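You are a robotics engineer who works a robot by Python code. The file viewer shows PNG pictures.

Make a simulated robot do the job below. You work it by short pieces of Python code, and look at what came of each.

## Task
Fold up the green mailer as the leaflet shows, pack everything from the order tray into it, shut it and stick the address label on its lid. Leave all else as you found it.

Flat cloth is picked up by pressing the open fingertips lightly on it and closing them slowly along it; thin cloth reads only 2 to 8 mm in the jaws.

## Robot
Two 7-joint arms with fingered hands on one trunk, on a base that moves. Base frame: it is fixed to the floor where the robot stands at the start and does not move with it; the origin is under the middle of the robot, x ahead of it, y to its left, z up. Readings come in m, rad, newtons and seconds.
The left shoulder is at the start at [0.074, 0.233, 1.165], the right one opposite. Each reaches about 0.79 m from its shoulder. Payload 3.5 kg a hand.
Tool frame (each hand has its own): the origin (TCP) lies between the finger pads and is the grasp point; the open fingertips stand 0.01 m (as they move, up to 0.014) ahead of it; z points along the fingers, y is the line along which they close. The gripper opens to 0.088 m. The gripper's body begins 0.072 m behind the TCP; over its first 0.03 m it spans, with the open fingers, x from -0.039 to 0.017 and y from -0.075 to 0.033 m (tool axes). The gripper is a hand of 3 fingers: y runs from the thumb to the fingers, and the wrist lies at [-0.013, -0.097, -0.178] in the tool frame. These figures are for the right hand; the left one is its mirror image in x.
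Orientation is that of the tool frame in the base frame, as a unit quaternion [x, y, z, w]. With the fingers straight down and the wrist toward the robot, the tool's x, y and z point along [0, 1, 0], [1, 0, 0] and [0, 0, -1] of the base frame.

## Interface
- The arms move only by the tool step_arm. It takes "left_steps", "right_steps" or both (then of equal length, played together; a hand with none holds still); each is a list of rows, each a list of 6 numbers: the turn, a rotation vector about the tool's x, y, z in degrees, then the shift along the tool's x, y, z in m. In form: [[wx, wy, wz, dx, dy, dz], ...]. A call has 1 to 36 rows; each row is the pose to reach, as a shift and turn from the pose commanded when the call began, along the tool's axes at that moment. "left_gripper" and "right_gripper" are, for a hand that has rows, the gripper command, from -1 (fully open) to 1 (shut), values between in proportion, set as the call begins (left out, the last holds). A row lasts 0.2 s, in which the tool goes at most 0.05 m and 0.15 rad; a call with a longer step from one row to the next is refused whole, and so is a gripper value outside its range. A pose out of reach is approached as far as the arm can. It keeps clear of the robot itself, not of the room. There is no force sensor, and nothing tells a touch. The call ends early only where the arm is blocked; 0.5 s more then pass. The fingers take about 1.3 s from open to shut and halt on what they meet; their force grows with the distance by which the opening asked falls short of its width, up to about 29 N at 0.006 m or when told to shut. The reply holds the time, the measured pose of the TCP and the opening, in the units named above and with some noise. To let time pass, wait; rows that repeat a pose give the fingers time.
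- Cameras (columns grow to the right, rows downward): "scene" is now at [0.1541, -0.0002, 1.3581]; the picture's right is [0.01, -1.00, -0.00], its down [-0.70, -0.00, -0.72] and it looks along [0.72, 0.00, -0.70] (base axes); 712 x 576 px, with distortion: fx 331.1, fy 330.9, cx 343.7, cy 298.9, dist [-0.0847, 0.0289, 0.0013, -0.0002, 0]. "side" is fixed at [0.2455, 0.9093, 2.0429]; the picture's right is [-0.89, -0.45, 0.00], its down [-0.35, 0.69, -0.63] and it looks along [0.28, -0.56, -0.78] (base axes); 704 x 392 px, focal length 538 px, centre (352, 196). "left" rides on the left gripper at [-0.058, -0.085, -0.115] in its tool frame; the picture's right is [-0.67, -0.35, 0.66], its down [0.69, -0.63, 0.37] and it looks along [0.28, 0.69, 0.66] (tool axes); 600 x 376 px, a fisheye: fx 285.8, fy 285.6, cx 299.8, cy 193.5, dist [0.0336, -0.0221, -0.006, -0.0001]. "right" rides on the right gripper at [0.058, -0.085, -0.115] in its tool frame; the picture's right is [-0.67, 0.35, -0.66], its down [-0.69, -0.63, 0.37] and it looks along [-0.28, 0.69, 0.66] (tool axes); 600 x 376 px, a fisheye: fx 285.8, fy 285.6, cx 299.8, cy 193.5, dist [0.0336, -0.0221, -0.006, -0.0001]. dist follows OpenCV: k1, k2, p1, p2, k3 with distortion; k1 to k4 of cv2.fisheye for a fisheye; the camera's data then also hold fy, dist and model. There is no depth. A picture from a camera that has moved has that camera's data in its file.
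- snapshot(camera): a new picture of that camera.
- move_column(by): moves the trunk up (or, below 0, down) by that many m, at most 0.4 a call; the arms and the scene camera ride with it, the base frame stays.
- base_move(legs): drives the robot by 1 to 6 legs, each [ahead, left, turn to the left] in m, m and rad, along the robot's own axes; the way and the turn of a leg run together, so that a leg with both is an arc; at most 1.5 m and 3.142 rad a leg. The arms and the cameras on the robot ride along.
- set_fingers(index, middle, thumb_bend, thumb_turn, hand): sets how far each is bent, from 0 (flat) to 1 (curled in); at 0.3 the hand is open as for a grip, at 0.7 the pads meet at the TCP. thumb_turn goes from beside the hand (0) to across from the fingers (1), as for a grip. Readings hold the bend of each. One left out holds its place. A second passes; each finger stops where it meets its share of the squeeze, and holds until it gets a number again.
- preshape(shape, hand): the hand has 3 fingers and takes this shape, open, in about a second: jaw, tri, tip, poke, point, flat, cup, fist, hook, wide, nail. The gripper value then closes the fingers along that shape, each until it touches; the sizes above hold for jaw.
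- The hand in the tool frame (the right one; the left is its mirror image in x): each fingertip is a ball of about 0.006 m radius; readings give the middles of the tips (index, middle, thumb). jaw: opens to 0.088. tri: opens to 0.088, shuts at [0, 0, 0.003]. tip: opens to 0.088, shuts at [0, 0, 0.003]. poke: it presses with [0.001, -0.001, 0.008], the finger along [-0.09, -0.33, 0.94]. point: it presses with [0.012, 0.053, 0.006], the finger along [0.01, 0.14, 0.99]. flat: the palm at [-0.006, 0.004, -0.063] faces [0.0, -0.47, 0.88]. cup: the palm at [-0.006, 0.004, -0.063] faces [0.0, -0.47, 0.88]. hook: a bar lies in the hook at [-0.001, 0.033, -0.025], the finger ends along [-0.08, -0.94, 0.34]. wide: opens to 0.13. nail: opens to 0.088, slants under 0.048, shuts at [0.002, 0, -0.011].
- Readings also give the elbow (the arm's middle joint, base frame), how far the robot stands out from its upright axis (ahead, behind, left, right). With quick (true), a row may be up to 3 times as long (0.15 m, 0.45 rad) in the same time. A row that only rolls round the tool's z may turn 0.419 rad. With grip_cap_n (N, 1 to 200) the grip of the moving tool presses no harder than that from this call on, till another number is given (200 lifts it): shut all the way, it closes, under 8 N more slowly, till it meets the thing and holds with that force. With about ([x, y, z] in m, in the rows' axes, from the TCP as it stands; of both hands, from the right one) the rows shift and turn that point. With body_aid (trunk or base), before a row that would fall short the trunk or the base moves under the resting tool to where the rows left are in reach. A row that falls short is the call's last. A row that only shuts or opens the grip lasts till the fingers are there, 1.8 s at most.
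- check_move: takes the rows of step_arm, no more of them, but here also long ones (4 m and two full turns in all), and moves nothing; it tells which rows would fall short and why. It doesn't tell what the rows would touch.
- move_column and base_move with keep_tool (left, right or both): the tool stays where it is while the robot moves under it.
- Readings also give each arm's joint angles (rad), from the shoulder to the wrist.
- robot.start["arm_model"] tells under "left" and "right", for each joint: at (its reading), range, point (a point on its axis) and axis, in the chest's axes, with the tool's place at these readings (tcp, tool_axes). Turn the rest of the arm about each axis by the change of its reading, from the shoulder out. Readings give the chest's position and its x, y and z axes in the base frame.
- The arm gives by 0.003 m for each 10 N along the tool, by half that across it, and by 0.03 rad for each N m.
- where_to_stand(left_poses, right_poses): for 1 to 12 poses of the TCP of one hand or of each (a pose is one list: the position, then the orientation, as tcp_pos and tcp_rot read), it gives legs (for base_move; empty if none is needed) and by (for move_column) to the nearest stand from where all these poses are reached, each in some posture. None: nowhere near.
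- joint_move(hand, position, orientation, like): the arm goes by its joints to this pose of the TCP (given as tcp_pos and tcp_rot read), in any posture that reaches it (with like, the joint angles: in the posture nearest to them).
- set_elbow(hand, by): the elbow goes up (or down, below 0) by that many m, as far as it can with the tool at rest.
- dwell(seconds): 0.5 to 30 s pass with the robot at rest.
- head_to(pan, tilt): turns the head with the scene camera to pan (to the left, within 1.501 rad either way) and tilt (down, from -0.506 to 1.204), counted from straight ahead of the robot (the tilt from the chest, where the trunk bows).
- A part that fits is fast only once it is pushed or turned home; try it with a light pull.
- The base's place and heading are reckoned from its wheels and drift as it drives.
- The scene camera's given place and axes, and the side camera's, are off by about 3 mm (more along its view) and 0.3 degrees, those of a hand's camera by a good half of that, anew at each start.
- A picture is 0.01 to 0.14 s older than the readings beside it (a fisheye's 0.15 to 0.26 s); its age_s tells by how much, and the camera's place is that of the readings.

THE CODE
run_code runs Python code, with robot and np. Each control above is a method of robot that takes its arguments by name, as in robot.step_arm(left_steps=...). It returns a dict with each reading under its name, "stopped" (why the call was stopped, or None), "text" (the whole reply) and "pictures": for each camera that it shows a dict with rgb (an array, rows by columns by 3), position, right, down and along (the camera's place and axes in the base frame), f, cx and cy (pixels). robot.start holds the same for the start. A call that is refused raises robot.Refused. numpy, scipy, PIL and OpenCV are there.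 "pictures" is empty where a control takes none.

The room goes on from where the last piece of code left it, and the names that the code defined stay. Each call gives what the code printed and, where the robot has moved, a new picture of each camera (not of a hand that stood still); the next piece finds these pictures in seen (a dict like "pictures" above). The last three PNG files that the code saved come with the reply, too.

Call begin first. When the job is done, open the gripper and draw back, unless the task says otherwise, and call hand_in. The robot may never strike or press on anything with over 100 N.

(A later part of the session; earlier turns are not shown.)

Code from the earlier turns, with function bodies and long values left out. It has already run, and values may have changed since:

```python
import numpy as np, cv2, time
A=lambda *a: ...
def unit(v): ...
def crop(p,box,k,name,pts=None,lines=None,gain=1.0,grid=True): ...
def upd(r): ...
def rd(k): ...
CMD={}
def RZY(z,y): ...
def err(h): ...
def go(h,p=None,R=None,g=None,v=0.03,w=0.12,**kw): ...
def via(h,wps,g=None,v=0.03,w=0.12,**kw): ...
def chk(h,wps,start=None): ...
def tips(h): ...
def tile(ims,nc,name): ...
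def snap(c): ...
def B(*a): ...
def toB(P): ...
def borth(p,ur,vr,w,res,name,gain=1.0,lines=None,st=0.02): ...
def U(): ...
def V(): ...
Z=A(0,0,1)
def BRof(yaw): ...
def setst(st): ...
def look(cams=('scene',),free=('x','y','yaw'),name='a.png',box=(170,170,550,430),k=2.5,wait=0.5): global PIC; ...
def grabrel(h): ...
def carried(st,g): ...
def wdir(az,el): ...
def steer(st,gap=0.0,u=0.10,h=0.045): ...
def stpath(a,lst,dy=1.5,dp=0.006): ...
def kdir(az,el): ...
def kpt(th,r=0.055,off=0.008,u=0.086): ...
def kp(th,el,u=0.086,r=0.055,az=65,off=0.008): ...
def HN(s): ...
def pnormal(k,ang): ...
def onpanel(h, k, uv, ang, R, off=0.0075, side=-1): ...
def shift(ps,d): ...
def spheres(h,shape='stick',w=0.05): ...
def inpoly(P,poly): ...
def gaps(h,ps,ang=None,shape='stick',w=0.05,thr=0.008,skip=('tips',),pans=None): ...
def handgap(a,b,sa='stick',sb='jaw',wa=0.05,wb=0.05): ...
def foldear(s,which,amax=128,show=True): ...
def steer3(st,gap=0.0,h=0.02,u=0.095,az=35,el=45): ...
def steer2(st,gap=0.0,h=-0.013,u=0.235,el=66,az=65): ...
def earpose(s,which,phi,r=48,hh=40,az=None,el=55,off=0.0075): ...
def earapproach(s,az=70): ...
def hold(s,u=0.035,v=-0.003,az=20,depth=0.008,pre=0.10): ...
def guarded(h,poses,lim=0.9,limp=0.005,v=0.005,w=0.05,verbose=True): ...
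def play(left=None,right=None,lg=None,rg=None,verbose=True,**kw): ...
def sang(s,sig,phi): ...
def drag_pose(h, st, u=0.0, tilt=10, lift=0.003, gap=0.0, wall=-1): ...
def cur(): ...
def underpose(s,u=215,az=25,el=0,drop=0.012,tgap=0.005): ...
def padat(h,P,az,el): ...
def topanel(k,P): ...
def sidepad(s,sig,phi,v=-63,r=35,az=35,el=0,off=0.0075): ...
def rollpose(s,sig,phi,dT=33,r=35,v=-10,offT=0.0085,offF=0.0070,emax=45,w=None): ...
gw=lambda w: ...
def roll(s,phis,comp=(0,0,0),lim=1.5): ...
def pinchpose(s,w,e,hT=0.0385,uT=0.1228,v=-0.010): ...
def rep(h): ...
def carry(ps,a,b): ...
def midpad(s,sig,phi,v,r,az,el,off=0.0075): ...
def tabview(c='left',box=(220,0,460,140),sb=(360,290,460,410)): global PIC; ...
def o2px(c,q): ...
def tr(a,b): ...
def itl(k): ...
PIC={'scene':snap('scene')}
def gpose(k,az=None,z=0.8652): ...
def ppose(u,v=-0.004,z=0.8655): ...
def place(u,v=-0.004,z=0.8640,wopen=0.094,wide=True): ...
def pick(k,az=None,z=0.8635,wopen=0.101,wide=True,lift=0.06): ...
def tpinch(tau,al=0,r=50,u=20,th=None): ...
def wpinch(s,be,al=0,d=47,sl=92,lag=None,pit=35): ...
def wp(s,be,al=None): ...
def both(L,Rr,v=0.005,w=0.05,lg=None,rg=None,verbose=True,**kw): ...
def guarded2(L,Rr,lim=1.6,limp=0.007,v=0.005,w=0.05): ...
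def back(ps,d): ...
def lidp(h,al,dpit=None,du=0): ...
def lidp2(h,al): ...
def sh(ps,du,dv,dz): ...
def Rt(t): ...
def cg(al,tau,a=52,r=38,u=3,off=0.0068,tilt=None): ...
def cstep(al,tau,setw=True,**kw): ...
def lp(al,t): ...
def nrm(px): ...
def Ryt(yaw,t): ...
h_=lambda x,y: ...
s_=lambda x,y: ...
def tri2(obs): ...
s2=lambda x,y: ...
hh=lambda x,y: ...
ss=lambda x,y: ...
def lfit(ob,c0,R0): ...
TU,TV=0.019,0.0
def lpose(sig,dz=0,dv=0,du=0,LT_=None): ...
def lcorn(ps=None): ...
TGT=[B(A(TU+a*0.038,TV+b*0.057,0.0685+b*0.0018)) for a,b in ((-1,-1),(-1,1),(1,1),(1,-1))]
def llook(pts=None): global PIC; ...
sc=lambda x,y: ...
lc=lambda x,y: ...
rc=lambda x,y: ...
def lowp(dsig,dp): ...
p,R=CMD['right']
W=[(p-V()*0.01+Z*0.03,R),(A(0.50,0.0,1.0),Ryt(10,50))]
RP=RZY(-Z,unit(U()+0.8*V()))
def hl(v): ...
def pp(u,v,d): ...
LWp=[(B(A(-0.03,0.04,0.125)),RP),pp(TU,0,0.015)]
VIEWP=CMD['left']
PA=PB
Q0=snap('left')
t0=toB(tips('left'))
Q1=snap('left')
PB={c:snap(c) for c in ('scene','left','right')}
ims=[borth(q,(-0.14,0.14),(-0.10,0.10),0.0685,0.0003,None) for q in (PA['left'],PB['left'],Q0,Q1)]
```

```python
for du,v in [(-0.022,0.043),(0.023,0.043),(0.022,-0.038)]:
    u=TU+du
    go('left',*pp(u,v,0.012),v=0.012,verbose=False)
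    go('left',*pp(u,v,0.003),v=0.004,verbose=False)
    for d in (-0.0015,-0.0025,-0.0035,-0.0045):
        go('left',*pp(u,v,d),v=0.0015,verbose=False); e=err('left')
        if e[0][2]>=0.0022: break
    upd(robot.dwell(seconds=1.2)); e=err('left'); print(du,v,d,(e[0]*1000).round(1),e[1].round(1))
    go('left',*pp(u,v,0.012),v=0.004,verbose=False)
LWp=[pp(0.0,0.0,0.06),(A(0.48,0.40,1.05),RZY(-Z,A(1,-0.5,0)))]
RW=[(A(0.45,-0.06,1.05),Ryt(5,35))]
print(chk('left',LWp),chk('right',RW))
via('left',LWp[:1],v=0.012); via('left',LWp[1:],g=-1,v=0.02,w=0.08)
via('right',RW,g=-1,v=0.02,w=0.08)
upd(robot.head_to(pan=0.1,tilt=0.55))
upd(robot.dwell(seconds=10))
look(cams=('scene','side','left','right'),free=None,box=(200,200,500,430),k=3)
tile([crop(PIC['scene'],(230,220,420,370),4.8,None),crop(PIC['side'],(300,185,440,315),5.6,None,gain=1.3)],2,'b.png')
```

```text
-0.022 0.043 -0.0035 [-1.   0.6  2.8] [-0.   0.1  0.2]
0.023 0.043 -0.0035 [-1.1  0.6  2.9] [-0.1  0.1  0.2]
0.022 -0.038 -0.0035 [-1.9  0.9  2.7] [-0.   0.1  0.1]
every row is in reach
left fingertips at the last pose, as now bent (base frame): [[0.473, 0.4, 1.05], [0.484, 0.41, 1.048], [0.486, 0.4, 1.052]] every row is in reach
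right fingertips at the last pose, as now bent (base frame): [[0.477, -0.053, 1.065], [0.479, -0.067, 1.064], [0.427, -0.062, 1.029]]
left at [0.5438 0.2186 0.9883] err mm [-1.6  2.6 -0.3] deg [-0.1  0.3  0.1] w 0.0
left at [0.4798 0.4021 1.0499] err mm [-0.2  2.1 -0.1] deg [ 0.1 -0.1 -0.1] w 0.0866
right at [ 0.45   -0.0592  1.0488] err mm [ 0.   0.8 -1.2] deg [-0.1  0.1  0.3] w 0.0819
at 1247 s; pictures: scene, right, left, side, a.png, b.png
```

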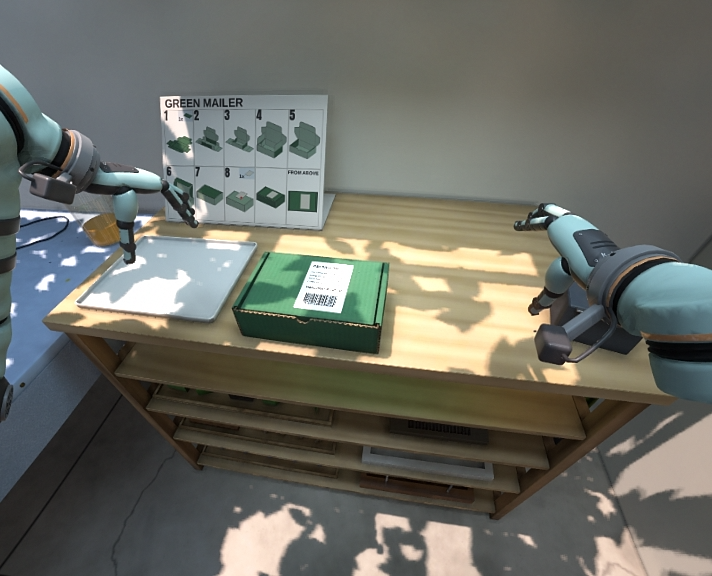

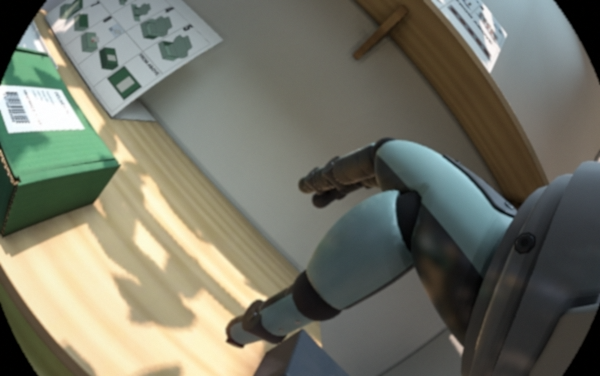

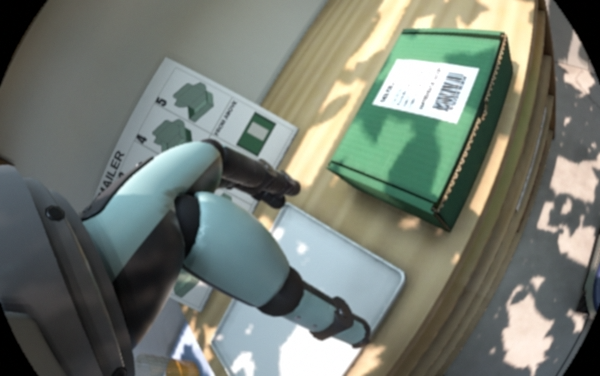

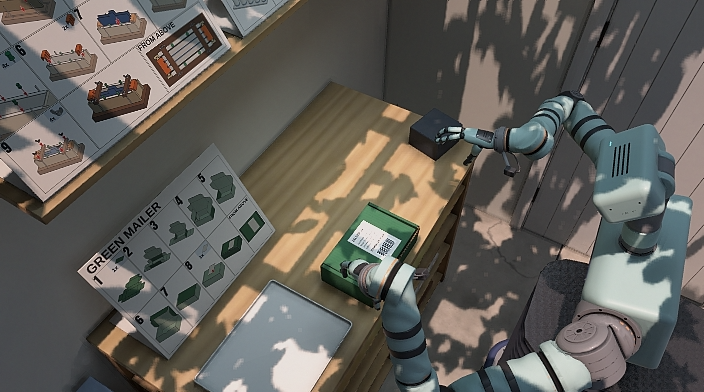

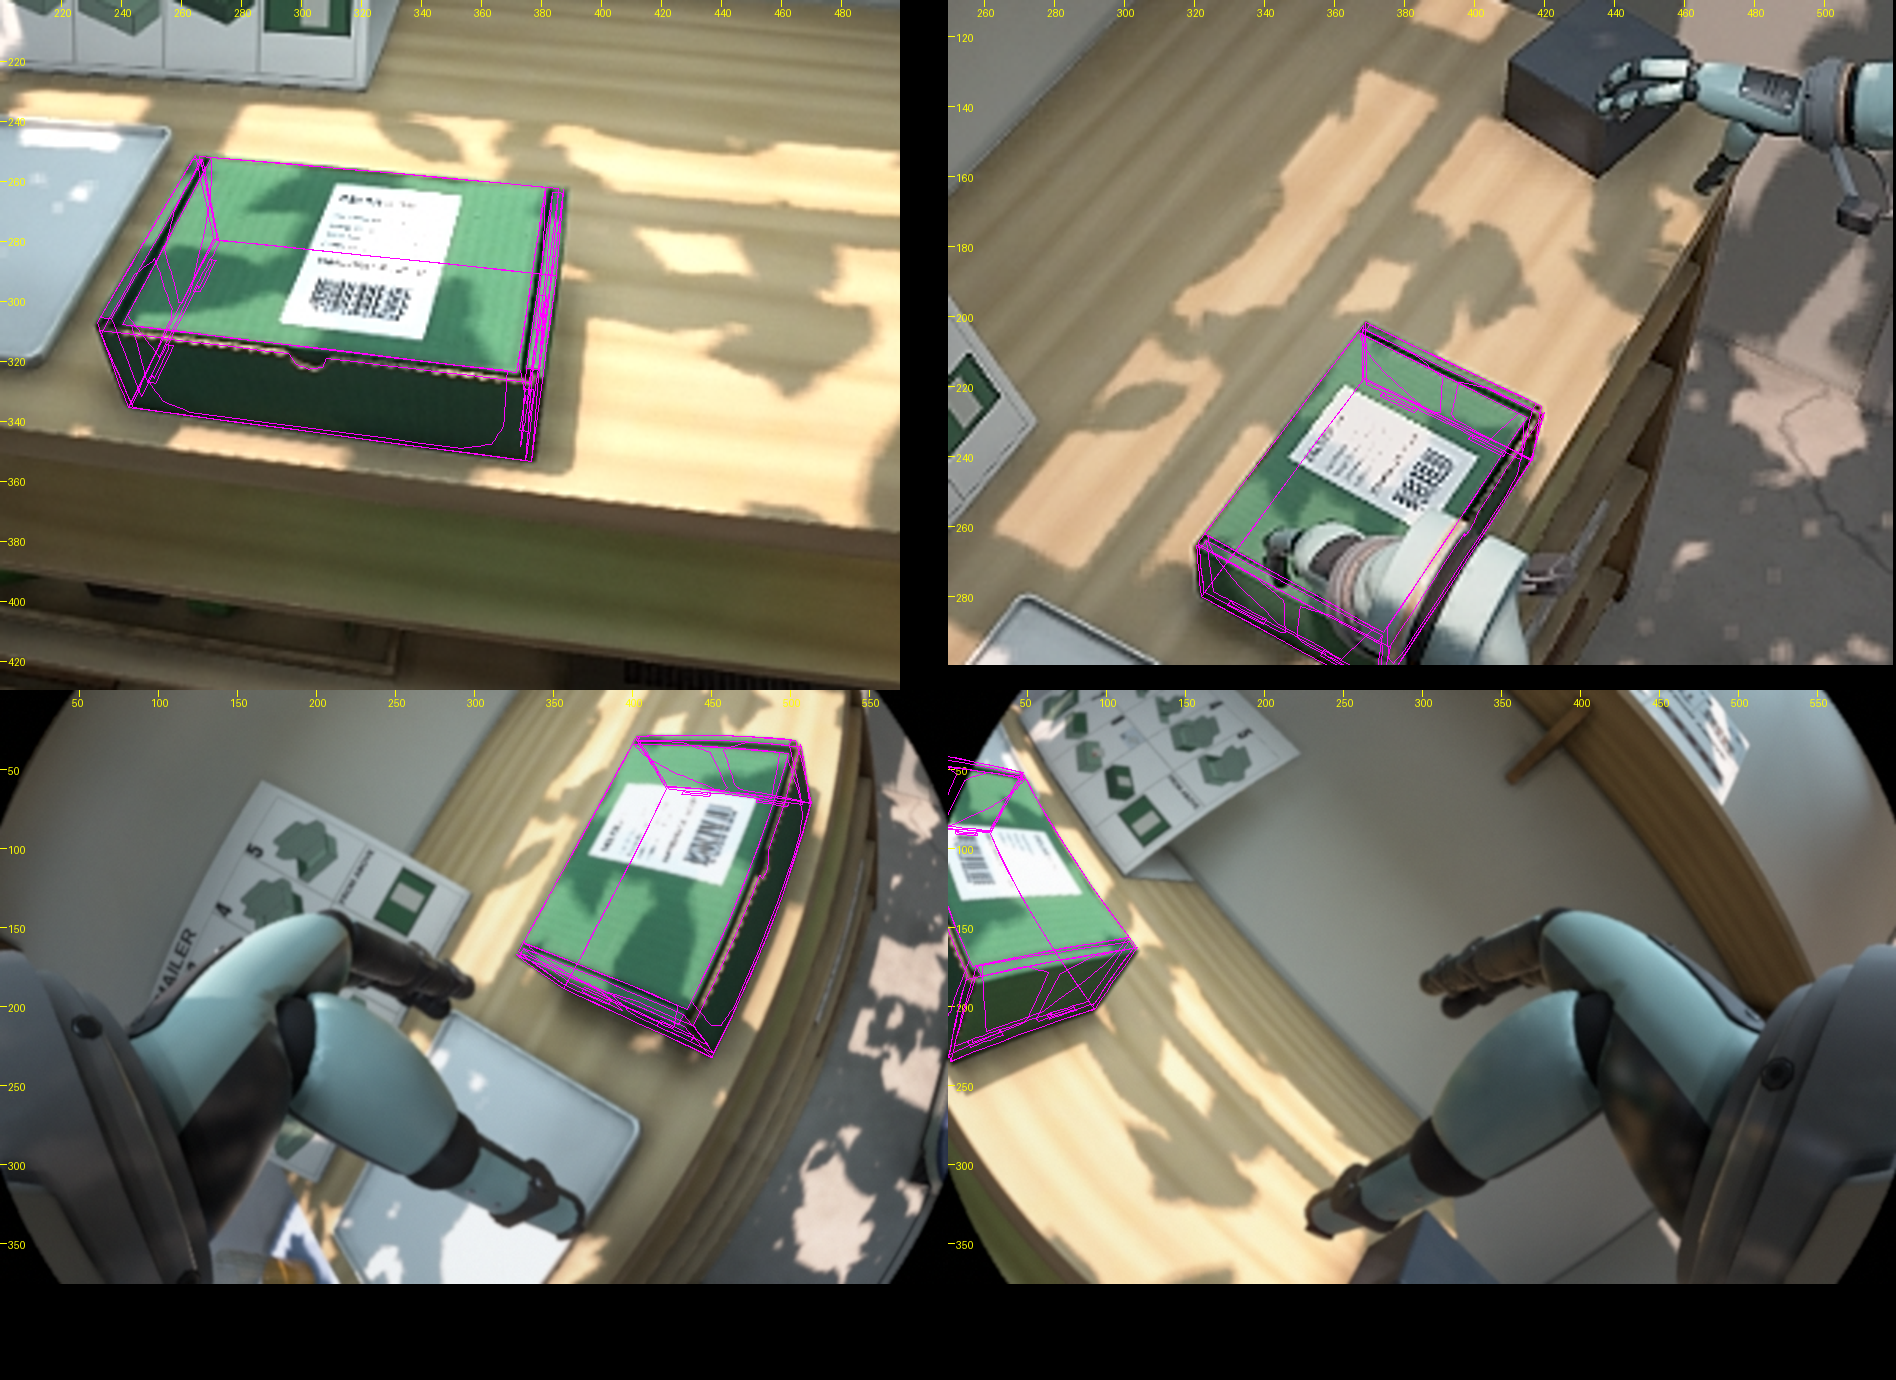

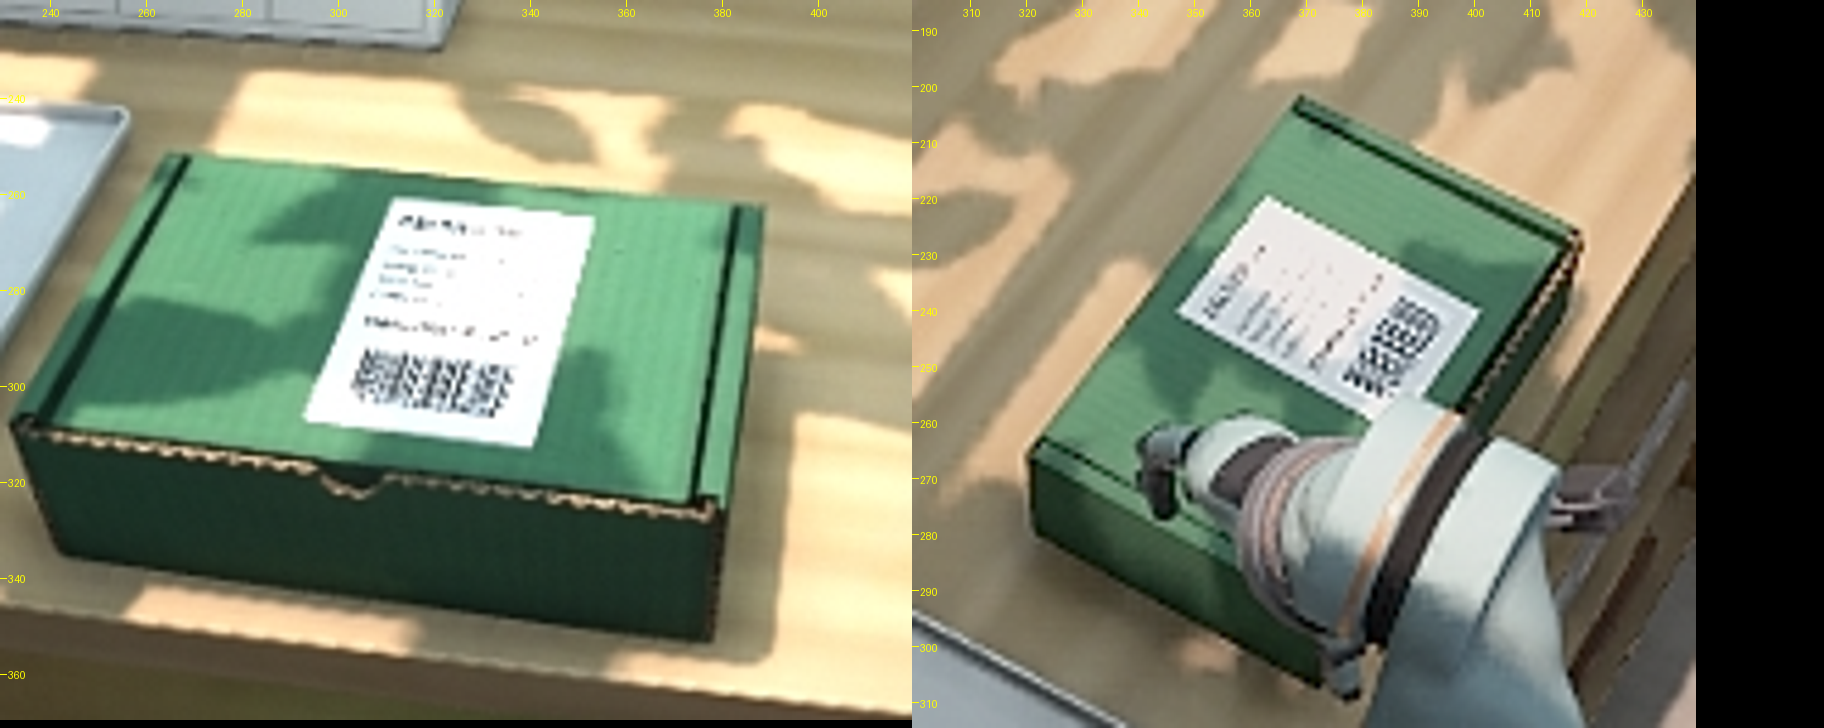

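```python
via('left',[(A(0.43,0.44,1.10),RZY(-Z,A(1,-0.4,0)))],v=0.02); via('right',[(A(0.43,-0.15,1.12),Ryt(0,20))],v=0.02,w=0.08)
upd(robot.dwell(seconds=2))
s0=robot.start['pictures']['side']; s1=snap('side')
tile([crop(s,(60,70,520,392),2.0,None,gain=1.3) for s in (s0,s1)],2,'a.png')
print(rd('left_grip_width'),rd('right_grip_width'))
```

```text
left at [0.4301 0.4424 1.1013] err mm [0.1 2.4 1.3] deg [-0.1  0.1 -0.1] w 0.0866
right at [ 0.4315 -0.1499  1.1219] err mm [1.5 0.1 1.9] deg [0.3 0.  0.5] w 0.0819
0.0866 0.0819
at 1254 s; pictures: scene, right, left, side, a.png
```

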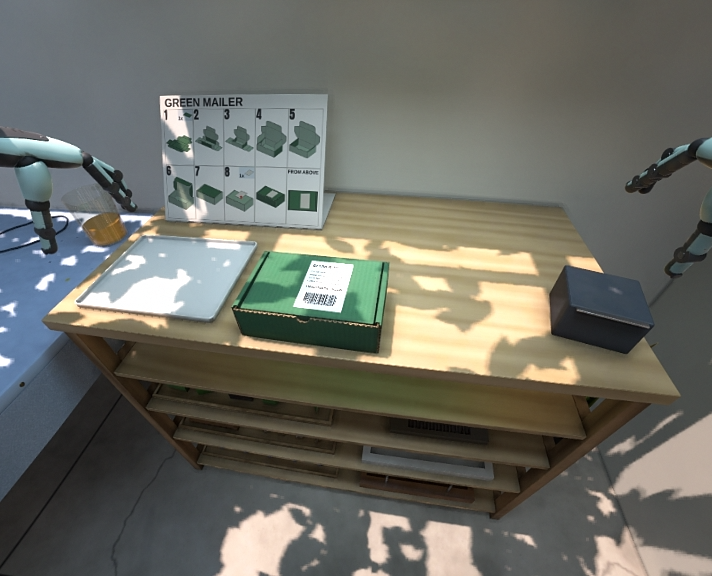

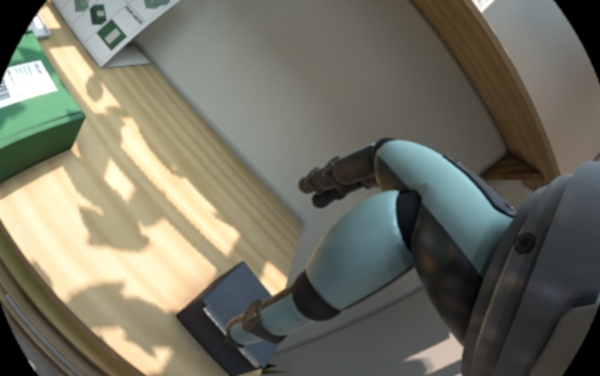

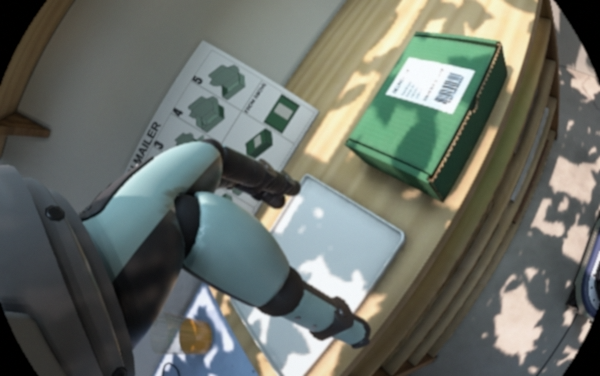

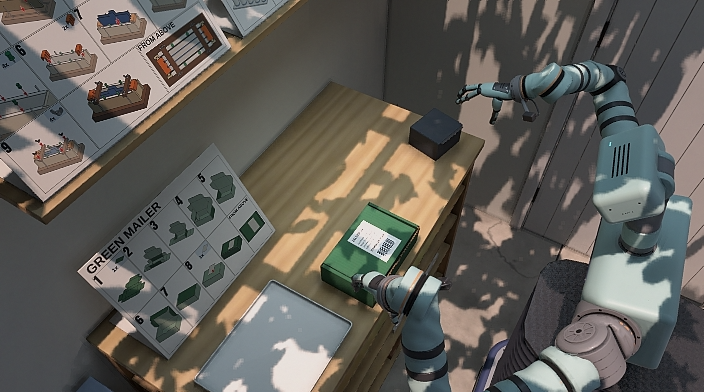

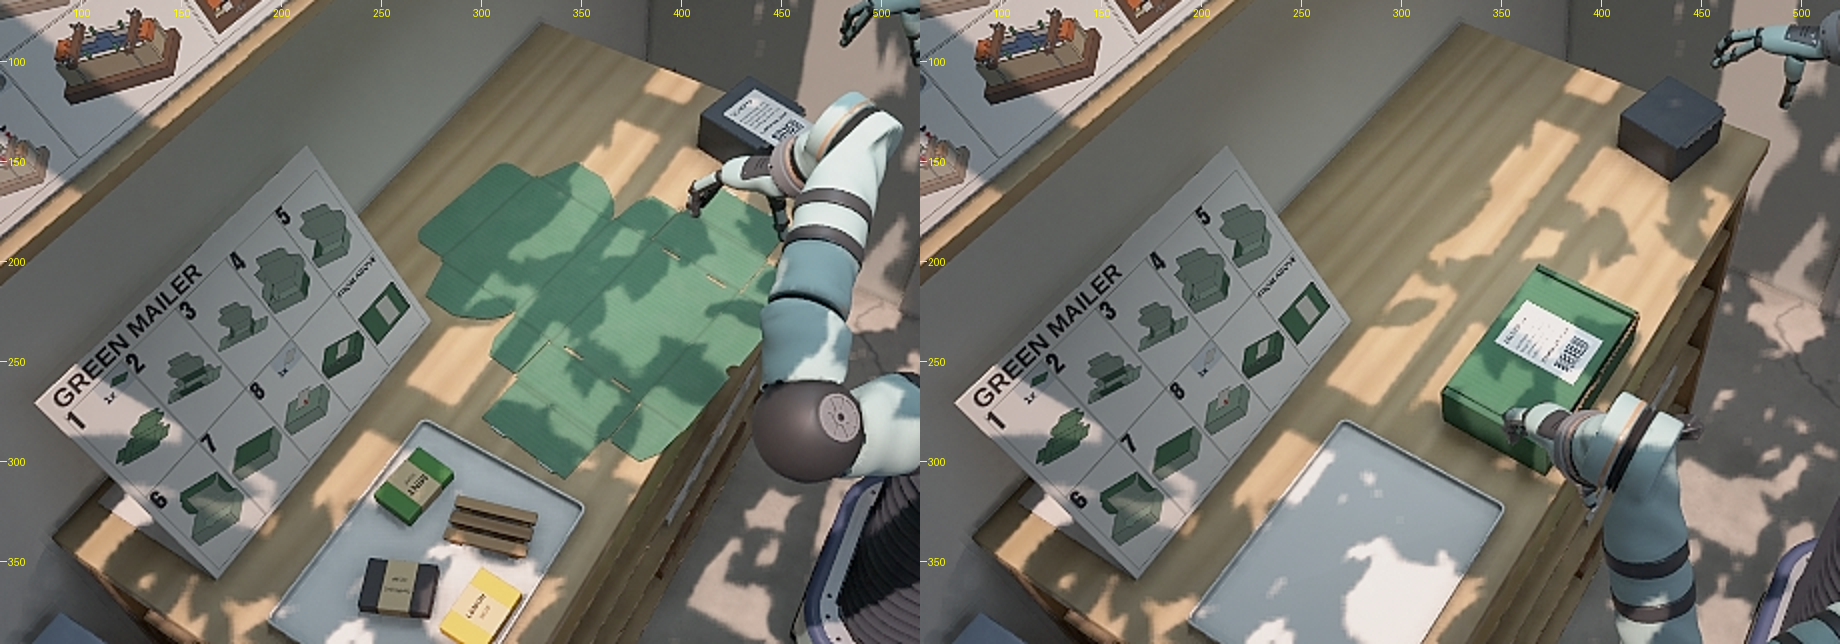

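Request:
hand_in()

```text
Handed in.
```

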